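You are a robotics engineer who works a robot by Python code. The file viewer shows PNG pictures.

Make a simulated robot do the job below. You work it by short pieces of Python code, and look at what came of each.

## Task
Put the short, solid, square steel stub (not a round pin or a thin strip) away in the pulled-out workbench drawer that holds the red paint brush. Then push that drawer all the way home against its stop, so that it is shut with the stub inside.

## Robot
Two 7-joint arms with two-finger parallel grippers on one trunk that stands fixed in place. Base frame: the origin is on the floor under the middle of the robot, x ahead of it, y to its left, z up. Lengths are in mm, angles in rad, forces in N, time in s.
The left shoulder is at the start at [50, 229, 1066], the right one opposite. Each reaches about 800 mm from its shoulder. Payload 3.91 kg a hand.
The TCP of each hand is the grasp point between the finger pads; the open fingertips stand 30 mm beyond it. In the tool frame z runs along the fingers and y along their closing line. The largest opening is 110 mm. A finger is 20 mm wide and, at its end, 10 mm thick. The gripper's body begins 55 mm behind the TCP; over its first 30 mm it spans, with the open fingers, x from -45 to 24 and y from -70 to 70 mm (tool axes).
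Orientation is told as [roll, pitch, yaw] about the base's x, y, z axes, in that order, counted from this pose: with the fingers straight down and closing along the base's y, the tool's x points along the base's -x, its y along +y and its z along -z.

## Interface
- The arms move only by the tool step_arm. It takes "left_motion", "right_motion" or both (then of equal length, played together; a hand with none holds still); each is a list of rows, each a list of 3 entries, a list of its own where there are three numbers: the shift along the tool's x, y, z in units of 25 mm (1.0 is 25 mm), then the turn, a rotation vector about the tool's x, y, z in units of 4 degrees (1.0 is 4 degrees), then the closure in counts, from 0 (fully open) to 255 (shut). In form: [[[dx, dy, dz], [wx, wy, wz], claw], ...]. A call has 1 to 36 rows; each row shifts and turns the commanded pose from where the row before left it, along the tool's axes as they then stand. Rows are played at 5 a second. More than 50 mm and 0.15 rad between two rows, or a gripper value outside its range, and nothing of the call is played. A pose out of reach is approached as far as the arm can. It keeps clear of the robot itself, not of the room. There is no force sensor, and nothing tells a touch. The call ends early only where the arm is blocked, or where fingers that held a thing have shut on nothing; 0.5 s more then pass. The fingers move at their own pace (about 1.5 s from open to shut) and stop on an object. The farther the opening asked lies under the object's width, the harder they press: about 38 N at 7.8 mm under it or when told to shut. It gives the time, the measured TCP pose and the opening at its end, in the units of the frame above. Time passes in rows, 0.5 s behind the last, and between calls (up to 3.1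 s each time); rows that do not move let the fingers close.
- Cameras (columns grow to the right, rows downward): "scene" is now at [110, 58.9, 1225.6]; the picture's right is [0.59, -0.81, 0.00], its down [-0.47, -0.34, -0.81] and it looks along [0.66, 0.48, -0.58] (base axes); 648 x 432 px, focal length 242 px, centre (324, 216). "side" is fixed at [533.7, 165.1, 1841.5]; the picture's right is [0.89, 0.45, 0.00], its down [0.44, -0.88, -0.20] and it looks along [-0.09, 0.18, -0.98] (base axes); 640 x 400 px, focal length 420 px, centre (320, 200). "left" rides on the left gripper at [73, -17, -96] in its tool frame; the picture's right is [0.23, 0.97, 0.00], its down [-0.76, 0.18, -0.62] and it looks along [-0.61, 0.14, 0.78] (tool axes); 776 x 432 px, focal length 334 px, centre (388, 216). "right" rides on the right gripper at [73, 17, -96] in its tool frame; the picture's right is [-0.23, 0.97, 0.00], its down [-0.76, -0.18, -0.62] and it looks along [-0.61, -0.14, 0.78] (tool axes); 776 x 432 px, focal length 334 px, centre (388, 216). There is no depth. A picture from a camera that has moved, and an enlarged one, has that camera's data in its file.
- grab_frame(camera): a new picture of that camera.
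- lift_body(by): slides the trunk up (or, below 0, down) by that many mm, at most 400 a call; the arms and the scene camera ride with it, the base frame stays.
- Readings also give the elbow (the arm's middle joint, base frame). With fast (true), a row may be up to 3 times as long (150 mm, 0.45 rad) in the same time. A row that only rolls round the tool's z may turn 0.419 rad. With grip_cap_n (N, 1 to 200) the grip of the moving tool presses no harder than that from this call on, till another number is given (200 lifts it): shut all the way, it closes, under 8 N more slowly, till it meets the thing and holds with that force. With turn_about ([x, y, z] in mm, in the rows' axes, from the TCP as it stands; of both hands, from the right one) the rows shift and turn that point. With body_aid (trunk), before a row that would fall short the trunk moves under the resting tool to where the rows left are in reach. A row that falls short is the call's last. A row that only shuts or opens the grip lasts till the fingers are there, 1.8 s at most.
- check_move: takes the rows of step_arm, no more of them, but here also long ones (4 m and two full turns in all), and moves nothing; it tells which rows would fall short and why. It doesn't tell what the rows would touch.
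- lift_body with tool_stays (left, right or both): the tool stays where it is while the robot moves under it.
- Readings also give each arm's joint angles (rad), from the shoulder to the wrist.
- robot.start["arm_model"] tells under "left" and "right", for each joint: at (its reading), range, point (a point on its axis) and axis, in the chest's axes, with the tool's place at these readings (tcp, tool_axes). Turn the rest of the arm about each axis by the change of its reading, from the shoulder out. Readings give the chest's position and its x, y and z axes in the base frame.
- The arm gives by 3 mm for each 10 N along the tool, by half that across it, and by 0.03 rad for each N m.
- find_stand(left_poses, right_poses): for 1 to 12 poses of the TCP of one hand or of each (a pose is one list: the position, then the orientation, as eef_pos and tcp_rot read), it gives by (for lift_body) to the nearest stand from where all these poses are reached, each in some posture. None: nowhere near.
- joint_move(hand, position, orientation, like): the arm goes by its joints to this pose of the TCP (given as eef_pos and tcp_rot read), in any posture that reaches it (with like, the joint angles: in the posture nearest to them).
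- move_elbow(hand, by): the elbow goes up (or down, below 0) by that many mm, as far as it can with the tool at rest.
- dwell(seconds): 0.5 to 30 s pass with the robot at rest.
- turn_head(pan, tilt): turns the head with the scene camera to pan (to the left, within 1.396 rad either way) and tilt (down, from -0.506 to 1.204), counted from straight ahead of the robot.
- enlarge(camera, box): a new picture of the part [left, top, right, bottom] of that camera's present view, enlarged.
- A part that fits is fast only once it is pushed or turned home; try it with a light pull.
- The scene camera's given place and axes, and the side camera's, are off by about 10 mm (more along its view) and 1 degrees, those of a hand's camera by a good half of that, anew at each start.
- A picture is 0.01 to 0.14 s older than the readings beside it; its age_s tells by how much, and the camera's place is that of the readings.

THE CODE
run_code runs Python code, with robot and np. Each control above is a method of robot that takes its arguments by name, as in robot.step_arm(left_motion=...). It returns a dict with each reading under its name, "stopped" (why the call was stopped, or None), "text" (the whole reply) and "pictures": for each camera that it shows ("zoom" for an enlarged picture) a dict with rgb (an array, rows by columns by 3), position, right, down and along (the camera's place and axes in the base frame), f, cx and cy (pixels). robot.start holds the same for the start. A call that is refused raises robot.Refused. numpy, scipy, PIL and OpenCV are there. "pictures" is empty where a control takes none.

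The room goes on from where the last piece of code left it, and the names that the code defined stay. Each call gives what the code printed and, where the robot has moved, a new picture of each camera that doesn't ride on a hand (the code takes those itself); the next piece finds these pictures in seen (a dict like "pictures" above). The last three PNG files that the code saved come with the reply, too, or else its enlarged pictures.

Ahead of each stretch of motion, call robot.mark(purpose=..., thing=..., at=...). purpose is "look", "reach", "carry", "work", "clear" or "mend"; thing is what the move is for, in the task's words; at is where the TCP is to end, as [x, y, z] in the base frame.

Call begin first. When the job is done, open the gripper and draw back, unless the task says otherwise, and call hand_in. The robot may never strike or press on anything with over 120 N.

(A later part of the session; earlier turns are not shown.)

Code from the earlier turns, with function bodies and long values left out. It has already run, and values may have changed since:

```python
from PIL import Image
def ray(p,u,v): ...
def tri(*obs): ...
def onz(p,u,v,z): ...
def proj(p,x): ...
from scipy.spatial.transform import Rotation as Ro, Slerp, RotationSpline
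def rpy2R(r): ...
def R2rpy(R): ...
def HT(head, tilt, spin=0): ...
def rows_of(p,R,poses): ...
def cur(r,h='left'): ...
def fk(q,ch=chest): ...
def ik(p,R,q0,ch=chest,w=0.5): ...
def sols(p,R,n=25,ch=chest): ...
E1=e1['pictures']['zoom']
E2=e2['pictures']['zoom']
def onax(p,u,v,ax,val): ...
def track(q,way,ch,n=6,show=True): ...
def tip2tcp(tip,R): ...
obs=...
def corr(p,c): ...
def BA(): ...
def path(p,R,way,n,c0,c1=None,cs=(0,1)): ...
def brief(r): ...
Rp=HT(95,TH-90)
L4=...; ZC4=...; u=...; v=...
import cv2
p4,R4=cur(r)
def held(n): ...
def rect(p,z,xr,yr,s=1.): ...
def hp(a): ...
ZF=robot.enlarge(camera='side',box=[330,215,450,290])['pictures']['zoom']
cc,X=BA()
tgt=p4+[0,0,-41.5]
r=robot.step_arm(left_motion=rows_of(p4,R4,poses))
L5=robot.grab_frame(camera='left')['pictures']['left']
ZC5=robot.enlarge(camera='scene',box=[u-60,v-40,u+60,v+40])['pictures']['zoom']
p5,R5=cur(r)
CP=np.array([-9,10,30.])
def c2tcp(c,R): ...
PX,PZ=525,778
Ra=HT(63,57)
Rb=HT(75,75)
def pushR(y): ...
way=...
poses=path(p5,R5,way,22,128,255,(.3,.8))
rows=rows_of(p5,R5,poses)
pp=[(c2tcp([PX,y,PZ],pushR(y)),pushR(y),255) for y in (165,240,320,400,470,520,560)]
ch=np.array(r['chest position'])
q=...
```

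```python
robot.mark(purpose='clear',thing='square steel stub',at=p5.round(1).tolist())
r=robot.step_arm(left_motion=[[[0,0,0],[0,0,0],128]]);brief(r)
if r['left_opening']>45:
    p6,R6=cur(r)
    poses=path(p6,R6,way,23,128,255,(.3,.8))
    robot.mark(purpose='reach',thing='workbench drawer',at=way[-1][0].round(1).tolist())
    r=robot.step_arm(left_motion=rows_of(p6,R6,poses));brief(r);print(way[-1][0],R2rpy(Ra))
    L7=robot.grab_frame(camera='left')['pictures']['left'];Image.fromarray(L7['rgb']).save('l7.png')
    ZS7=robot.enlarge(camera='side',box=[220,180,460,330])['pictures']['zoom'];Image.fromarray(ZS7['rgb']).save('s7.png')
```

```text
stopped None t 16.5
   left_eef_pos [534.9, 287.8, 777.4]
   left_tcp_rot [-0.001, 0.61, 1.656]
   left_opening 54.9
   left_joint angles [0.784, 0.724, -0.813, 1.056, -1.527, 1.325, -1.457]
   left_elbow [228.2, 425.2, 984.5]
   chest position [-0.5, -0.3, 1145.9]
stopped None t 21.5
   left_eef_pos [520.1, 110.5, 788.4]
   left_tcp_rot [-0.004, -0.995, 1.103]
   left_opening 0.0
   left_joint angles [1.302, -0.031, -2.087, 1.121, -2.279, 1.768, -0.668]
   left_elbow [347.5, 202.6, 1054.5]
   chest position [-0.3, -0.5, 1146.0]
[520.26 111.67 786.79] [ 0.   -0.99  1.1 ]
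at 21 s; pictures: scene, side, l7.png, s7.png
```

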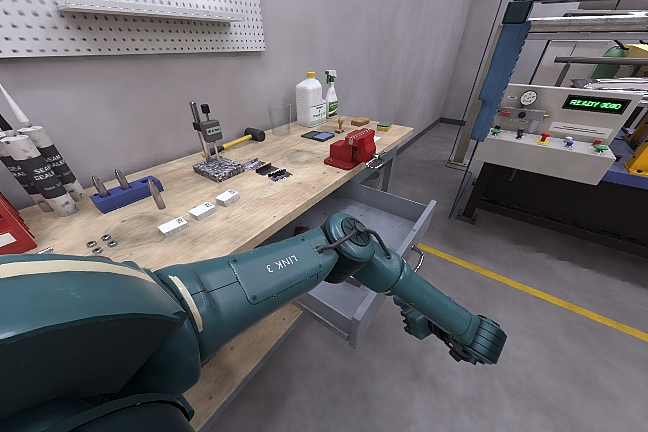

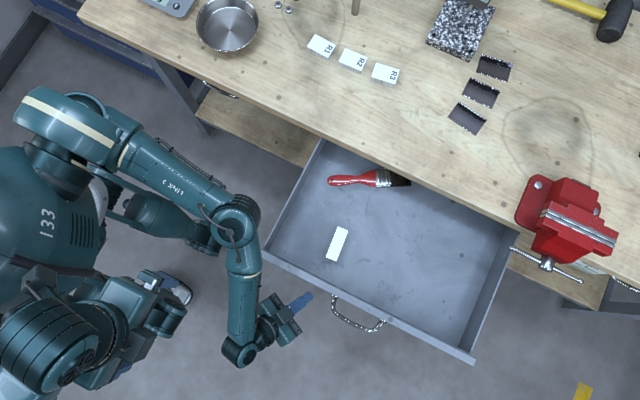

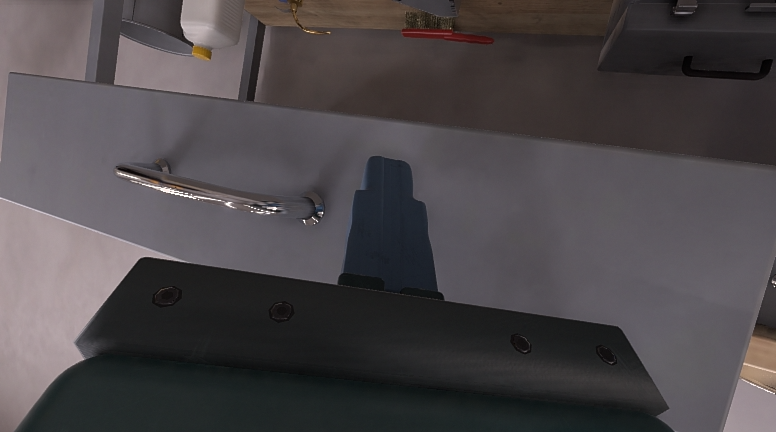

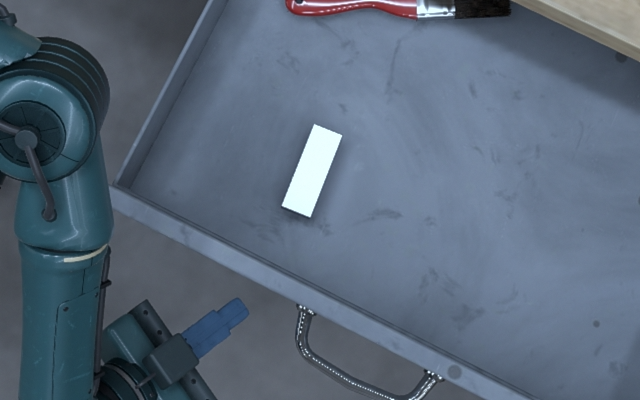

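```python
p7,R7=cur(r);Lc=corr(L7,cc['left'])
print('front lower edge',onax(Lc,400,121,1,163),onax(Lc,10,72,1,162))
steps=[6,9,9,11,15,19]+[22]*11+[19,15,10,5]
ys=143+np.cumsum(steps);print(ys[-1])
poses=[(c2tcp([PX,y,PZ],pushR(y)),pushR(y),255) for y in ys];rows=rows_of(p7,R7,poses)
t=robot.check_move(left_motion=rows)['text'];print(t)
if 'every row' in t:
    robot.mark(purpose='work',thing='workbench drawer',at=c2tcp([PX,540,PZ],Rb).round(1).tolist())
    r=robot.step_arm(left_motion=rows);brief(r);print(poses[-1][0],R2rpy(Rb))
    L8=robot.grab_frame(camera='left')['pictures']['left'];Image.fromarray(L8['rgb']).save('l8.png')
    ZS8=robot.enlarge(camera='side',box=[280,120,500,258])['pictures']['zoom'];Image.fromarray(ZS8['rgb']).save('s8.png')
    ZC8=robot.enlarge(camera='scene',box=[180,150,420,310])['pictures']['zoom'];Image.fromarray(ZC8['rgb']).save('c8.png')
```

```text
front lower edge [539.8 163.  741.5] [920.9 162.  739.2]
503
every row is in reach
stopped None t 26.2
   left_eef_pos [525.7, 468.5, 776.0]
   left_tcp_rot [0.0, -1.301, 1.306]
   left_opening 0.0
   left_joint angles [1.323, 0.527, -2.384, 1.122, -2.492, 1.525, -0.607]
   left_elbow [312.3, 373.2, 1061.4]
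   chest position [-0.6, -0.9, 1146.0]
[526.56 470.17 777.07] [ 0.   -1.31  1.31]
at 26 s; pictures: scene, side, l8.png, s8.png, c8.png
```

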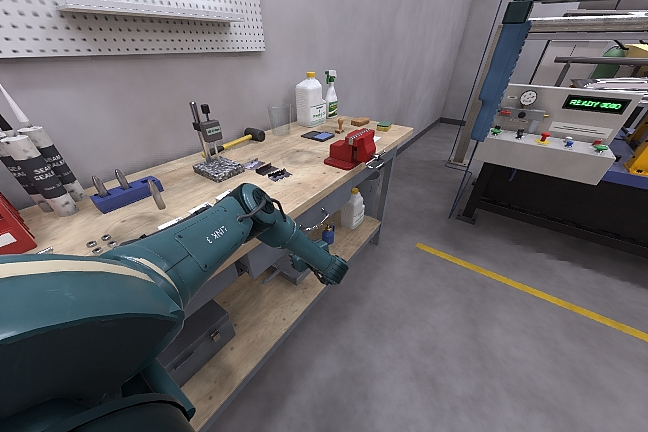

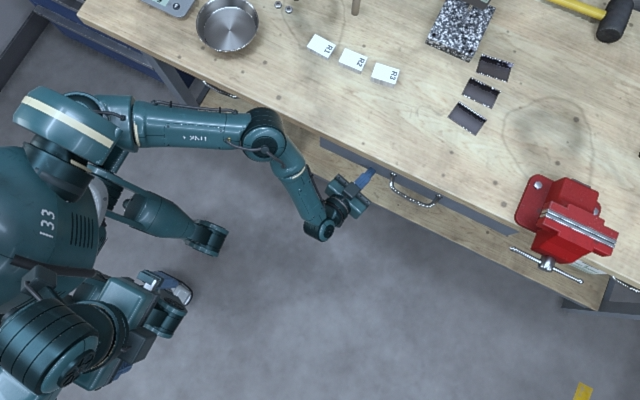

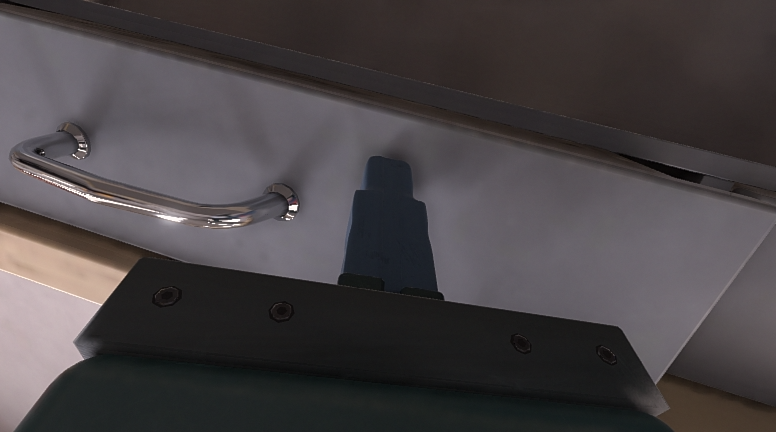

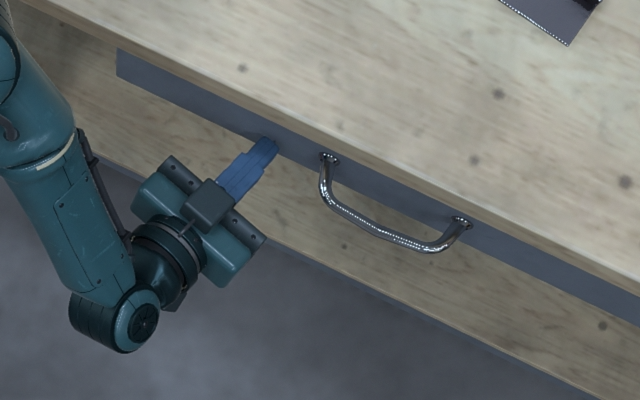

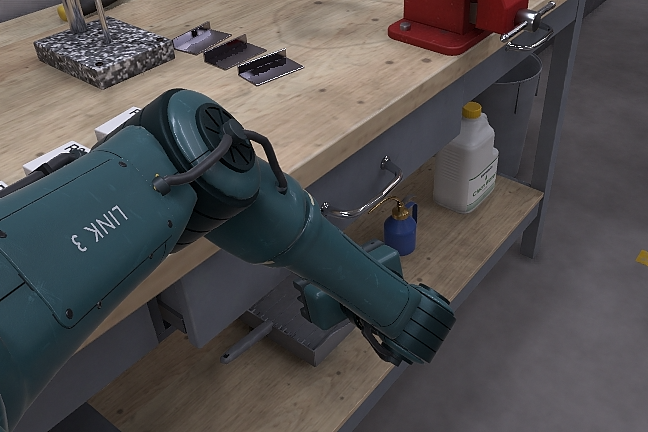

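```python
p8,R8=cur(r)
print('contact',p8+R8@CP)
Cc=corr(ZC8,cc['scene']);Sc=corr(ZS8,cc['side']);Lc=corr(L8,cc['left'])
print('feet',tri((Sc,329,159),(Lc,283,202),(Cc,324,209)),tri((Sc,461,222),(Lc,74,140),(Cc,385,162)))
print('front corner',onz(Cc,199,348,740),onz(Sc,117,76,740),'neighbour',onz(Cc,159,343,740),onz(corr(E1,cc['scene']),339,282,740))
print('far handle',onz(corr(E2,cc['scene']),324,200,798.6),onz(corr(E2,cc['scene']),380,164,798.6))
print('bench edge',onz(corr(E1,cc['scene']),505,0,900),onz(Sc,400,185,900),onax(Lc,0,203,1,489))
ZC9=robot.enlarge(camera='scene',box=[195,245,303,317])['pictures']['zoom']
```

```text
contact [524.24 501.34 776.68]
feet (array([584.4, 499.8, 798.8]), [1.2, 0.9, 0.6]) (array([712.1, 499.3, 798.4]), [1.0, 1.3, 1.0])
front corner [374.6 504.7 740. ] [374.9 502.6 740. ] neighbour [353.8 545.6 740. ] [351.7 542.1 740. ]
far handle [1152.3  535.8  798.6] [1282.3  534.7  798.6]
bench edge [453.1 482.6 900. ] [639.5 471.7 900. ] [757.8 489.  846.4]
at 26 s; pictures: 075_zoom.png
```

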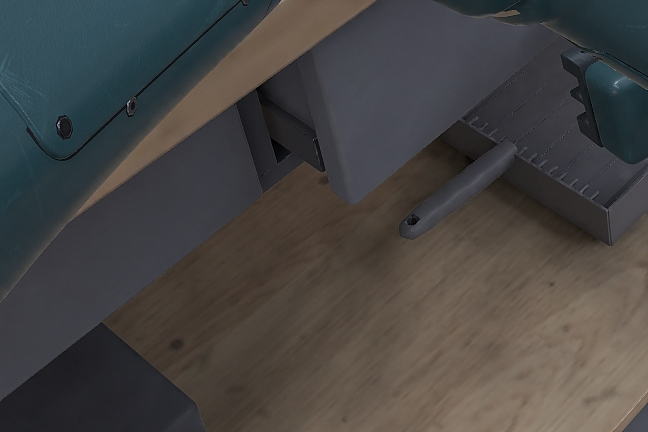

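```python
poses=[(p8+[0,d,0],R8,255) for d in (5,13,21,28,34,38,41.5,44)]
robot.mark(purpose='work',thing='workbench drawer',at=poses[-1][0].round(1).tolist())
r=robot.step_arm(left_motion=rows_of(p8,R8,poses));brief(r);print(poses[-1][0])
p9,R9=cur(r);print('contact',p9+R9@CP)
L9=robot.grab_frame(camera='left')['pictures']['left'];Image.fromarray(L9['rgb']).save('l9.png')
ZS9=robot.enlarge(camera='side',box=[280,120,500,258])['pictures']['zoom'];Image.fromarray(ZS9['rgb']).save('s9.png')
ZC10=robot.enlarge(camera='scene',box=[195,245,303,317])['pictures']['zoom'];Image.fromarray(ZC10['rgb']).save('c9.png')
```

```text
stopped None t 28.0
   left_eef_pos [524.9, 508.7, 776.6]
   left_tcp_rot [-0.002, -1.303, 1.304]
   left_opening 0.0
   left_joint angles [1.321, 0.585, -2.403, 1.082, -2.52, 1.436, -0.623]
   left_elbow [303.0, 389.2, 1065.4]
   chest position [-0.7, -1.8, 1145.4]
[525.7 512.5 776. ]
contact [523.57 541.54 777.34]
at 28 s; pictures: scene, side, l9.png, s9.png, c9.png
```

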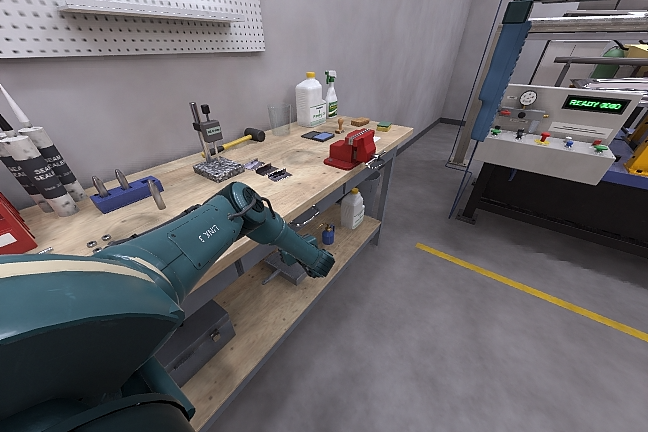

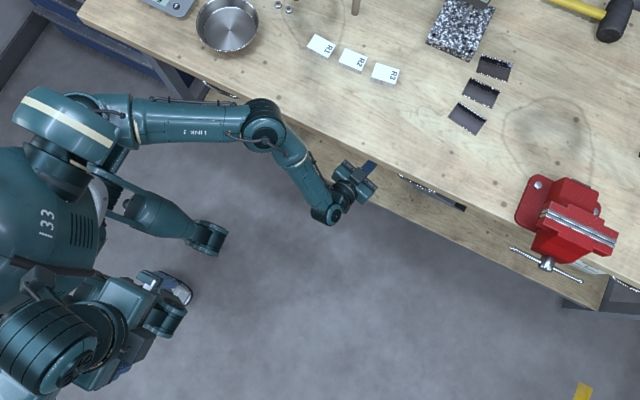

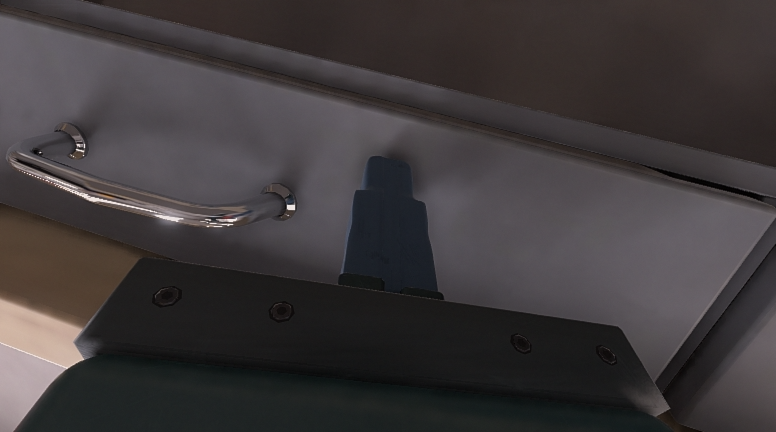

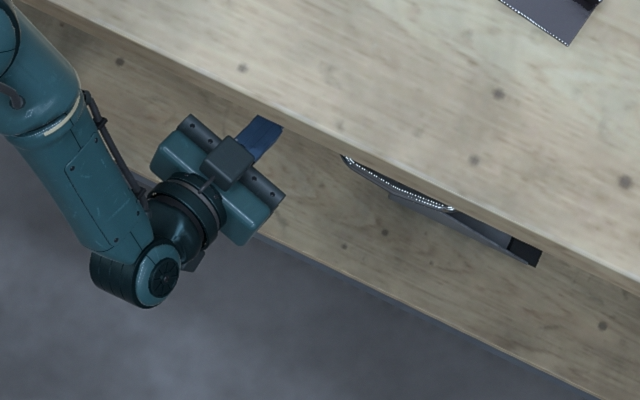

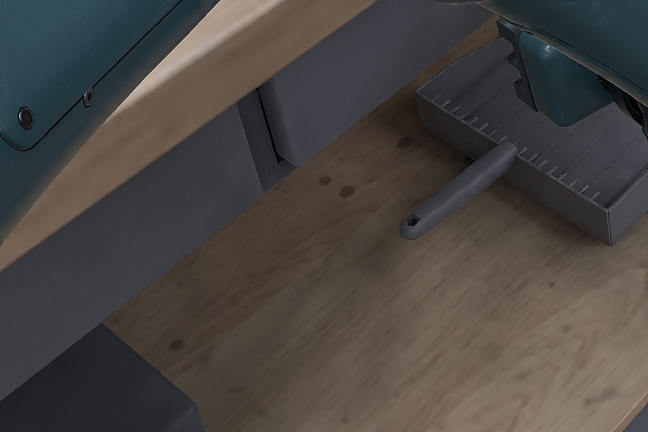

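```python
robot.mark(purpose='work',thing='workbench drawer',at=p9.round(1).tolist())
r=robot.step_arm(left_motion=rows_of(p9,R9,[(p9+[0,d,0],R9,255) for d in (1.5,3)]));brief(r)
ZS11=robot.enlarge(camera='side',box=[280,120,500,258])['pictures']['zoom']
ZC11=robot.enlarge(camera='scene',box=[195,245,303,317])['pictures']['zoom']
def shift(a,b,box):
    x0,y0,x1,y1=box;a=cv2.GaussianBlur(a['rgb'].mean(-1).astype(np.float32),(0,0),1.5)[y0:y1,x0:x1];b=cv2.GaussianBlur(b['rgb'].mean(-1).astype(np.float32),(0,0),1.5)[y0:y1,x0:x1]
    return cv2.findTransformECC(a,b,np.eye(2,3,dtype=np.float32),cv2.MOTION_TRANSLATION)[1][:,2]
print('handle shift px',shift(ZS9,ZS11,(345,160,400,195)),'front corner',shift(ZC10,ZC11,(285,140,330,175)),'neighbour corner',shift(ZC10,ZC11,(225,170,270,220)))
```

```text
stopped None t 28.5
   left_eef_pos [524.9, 508.8, 776.6]
   left_tcp_rot [0.0, -1.303, 1.303]
   left_opening 0.0
   left_joint angles [1.319, 0.585, -2.403, 1.079, -2.519, 1.436, -0.625]
   left_elbow [303.0, 389.2, 1065.4]
   chest position [-0.8, -2.0, 1145.3]
handle shift px [-0.   -0.01] front corner [-2.66 -0.21] neighbour corner [-0.13 -0.08]
at 29 s; pictures: scene, side, 082_zoom.png, 083_zoom.png
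```

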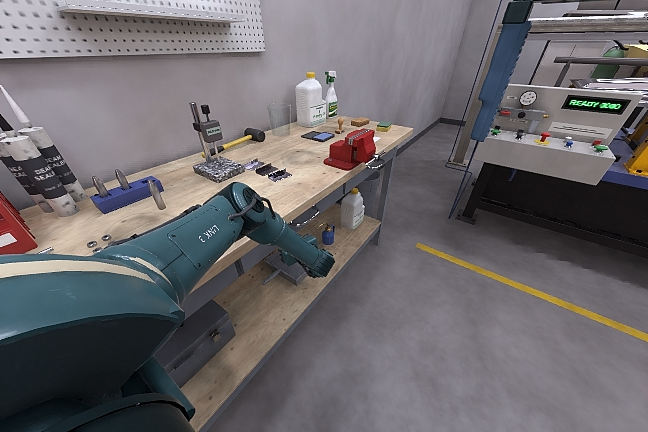

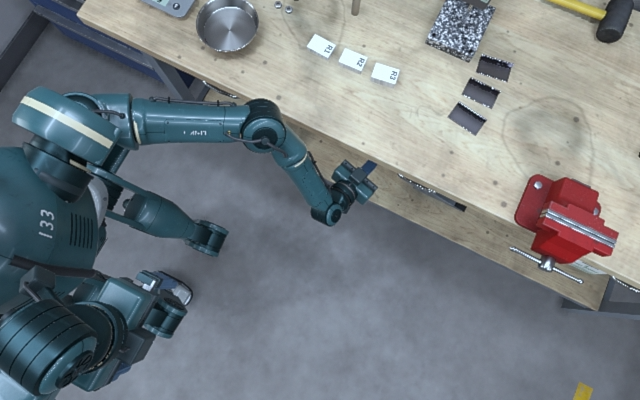

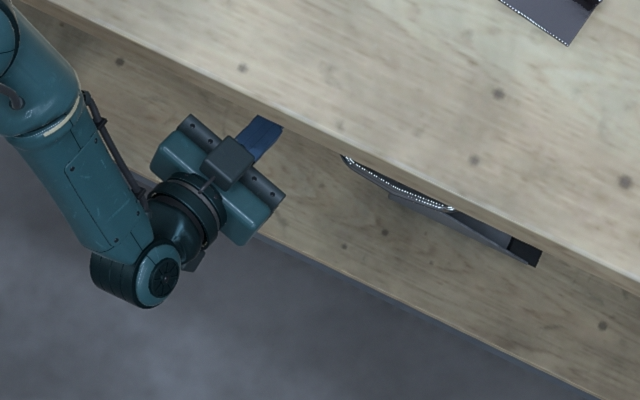

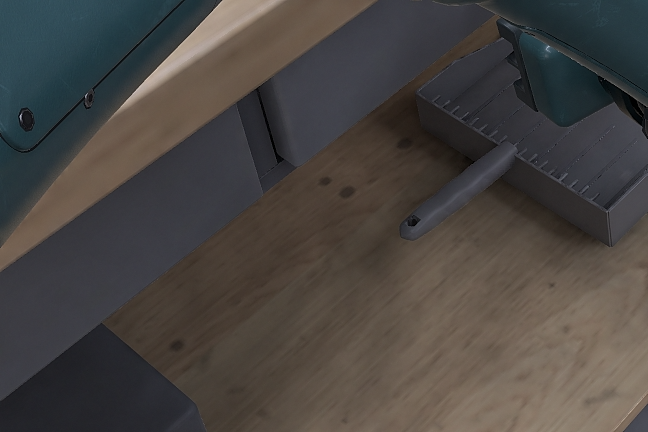

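```python
p10,R10=cur(r);end=p10+[-25,-160,25]
rows=rows_of(p10,R10,path(p10,R10,[(end,R10)],11,255,0,(.3,.6)))
t=robot.check_move(left_motion=rows)['text'];print(t)
if 'every row' in t:
    robot.mark(purpose='clear',thing='workbench drawer',at=end.round(1).tolist())
    r=robot.step_arm(left_motion=rows);brief(r)
    ZS12=robot.enlarge(camera='side',box=[280,120,500,258])['pictures']['zoom'];Image.fromarray(ZS12['rgb']).save('s12.png')
    ZC12=robot.enlarge(camera='scene',box=[180,150,420,310])['pictures']['zoom'];Image.fromarray(ZC12['rgb']).save('c12.png')
    L12=robot.grab_frame(camera='left')['pictures']['left'];Image.fromarray(L12['rgb']).save('l12.png')
    print('handle shift px',shift(ZS11,ZS12,(345,160,400,195)))
```

```text
every row is in reach
stopped None t 31.0
   left_eef_pos [502.4, 357.5, 799.5]
   left_tcp_rot [0.009, -1.303, 1.3]
   left_opening 109.6
   left_joint angles [1.367, 0.412, -2.314, 1.339, -2.407, 1.815, -0.529]
   left_elbow [330.1, 338.6, 1074.5]
   chest position [0.8, -0.5, 1146.0]
handle shift px [-0.07  0.1 ]
at 31 s; pictures: scene, side, s12.png, c12.png, l12.png
```

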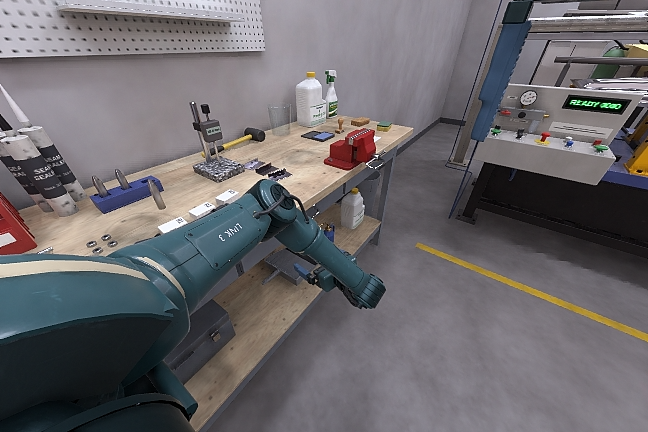

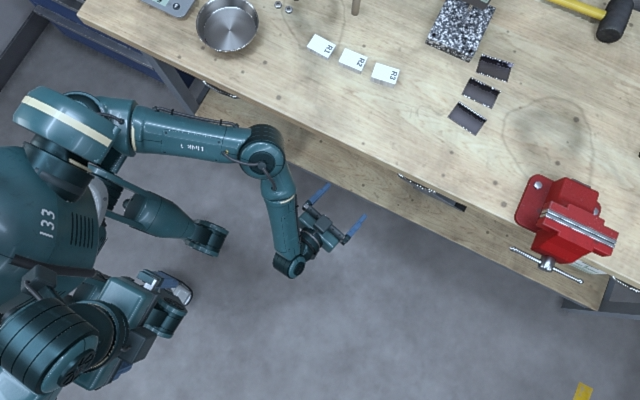

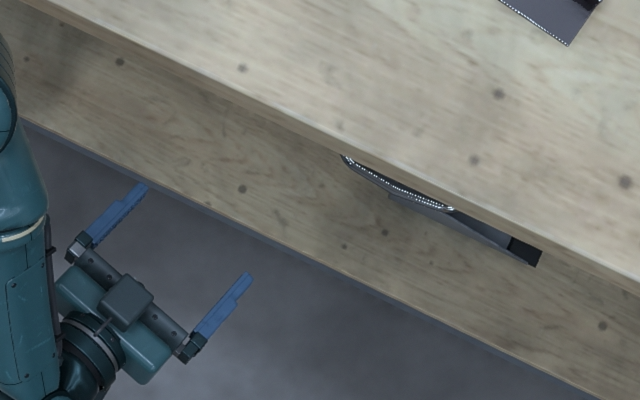

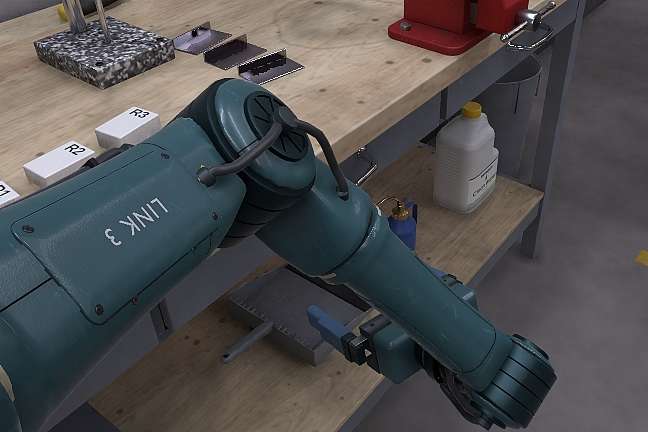

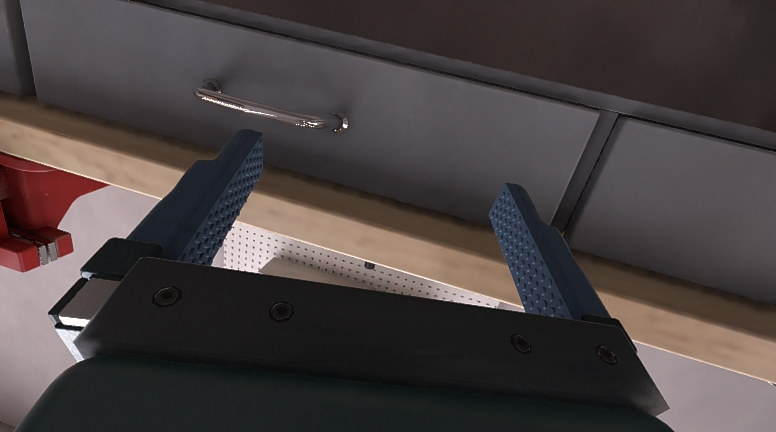

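Request:
hand_in()

```text
Handed in.
```

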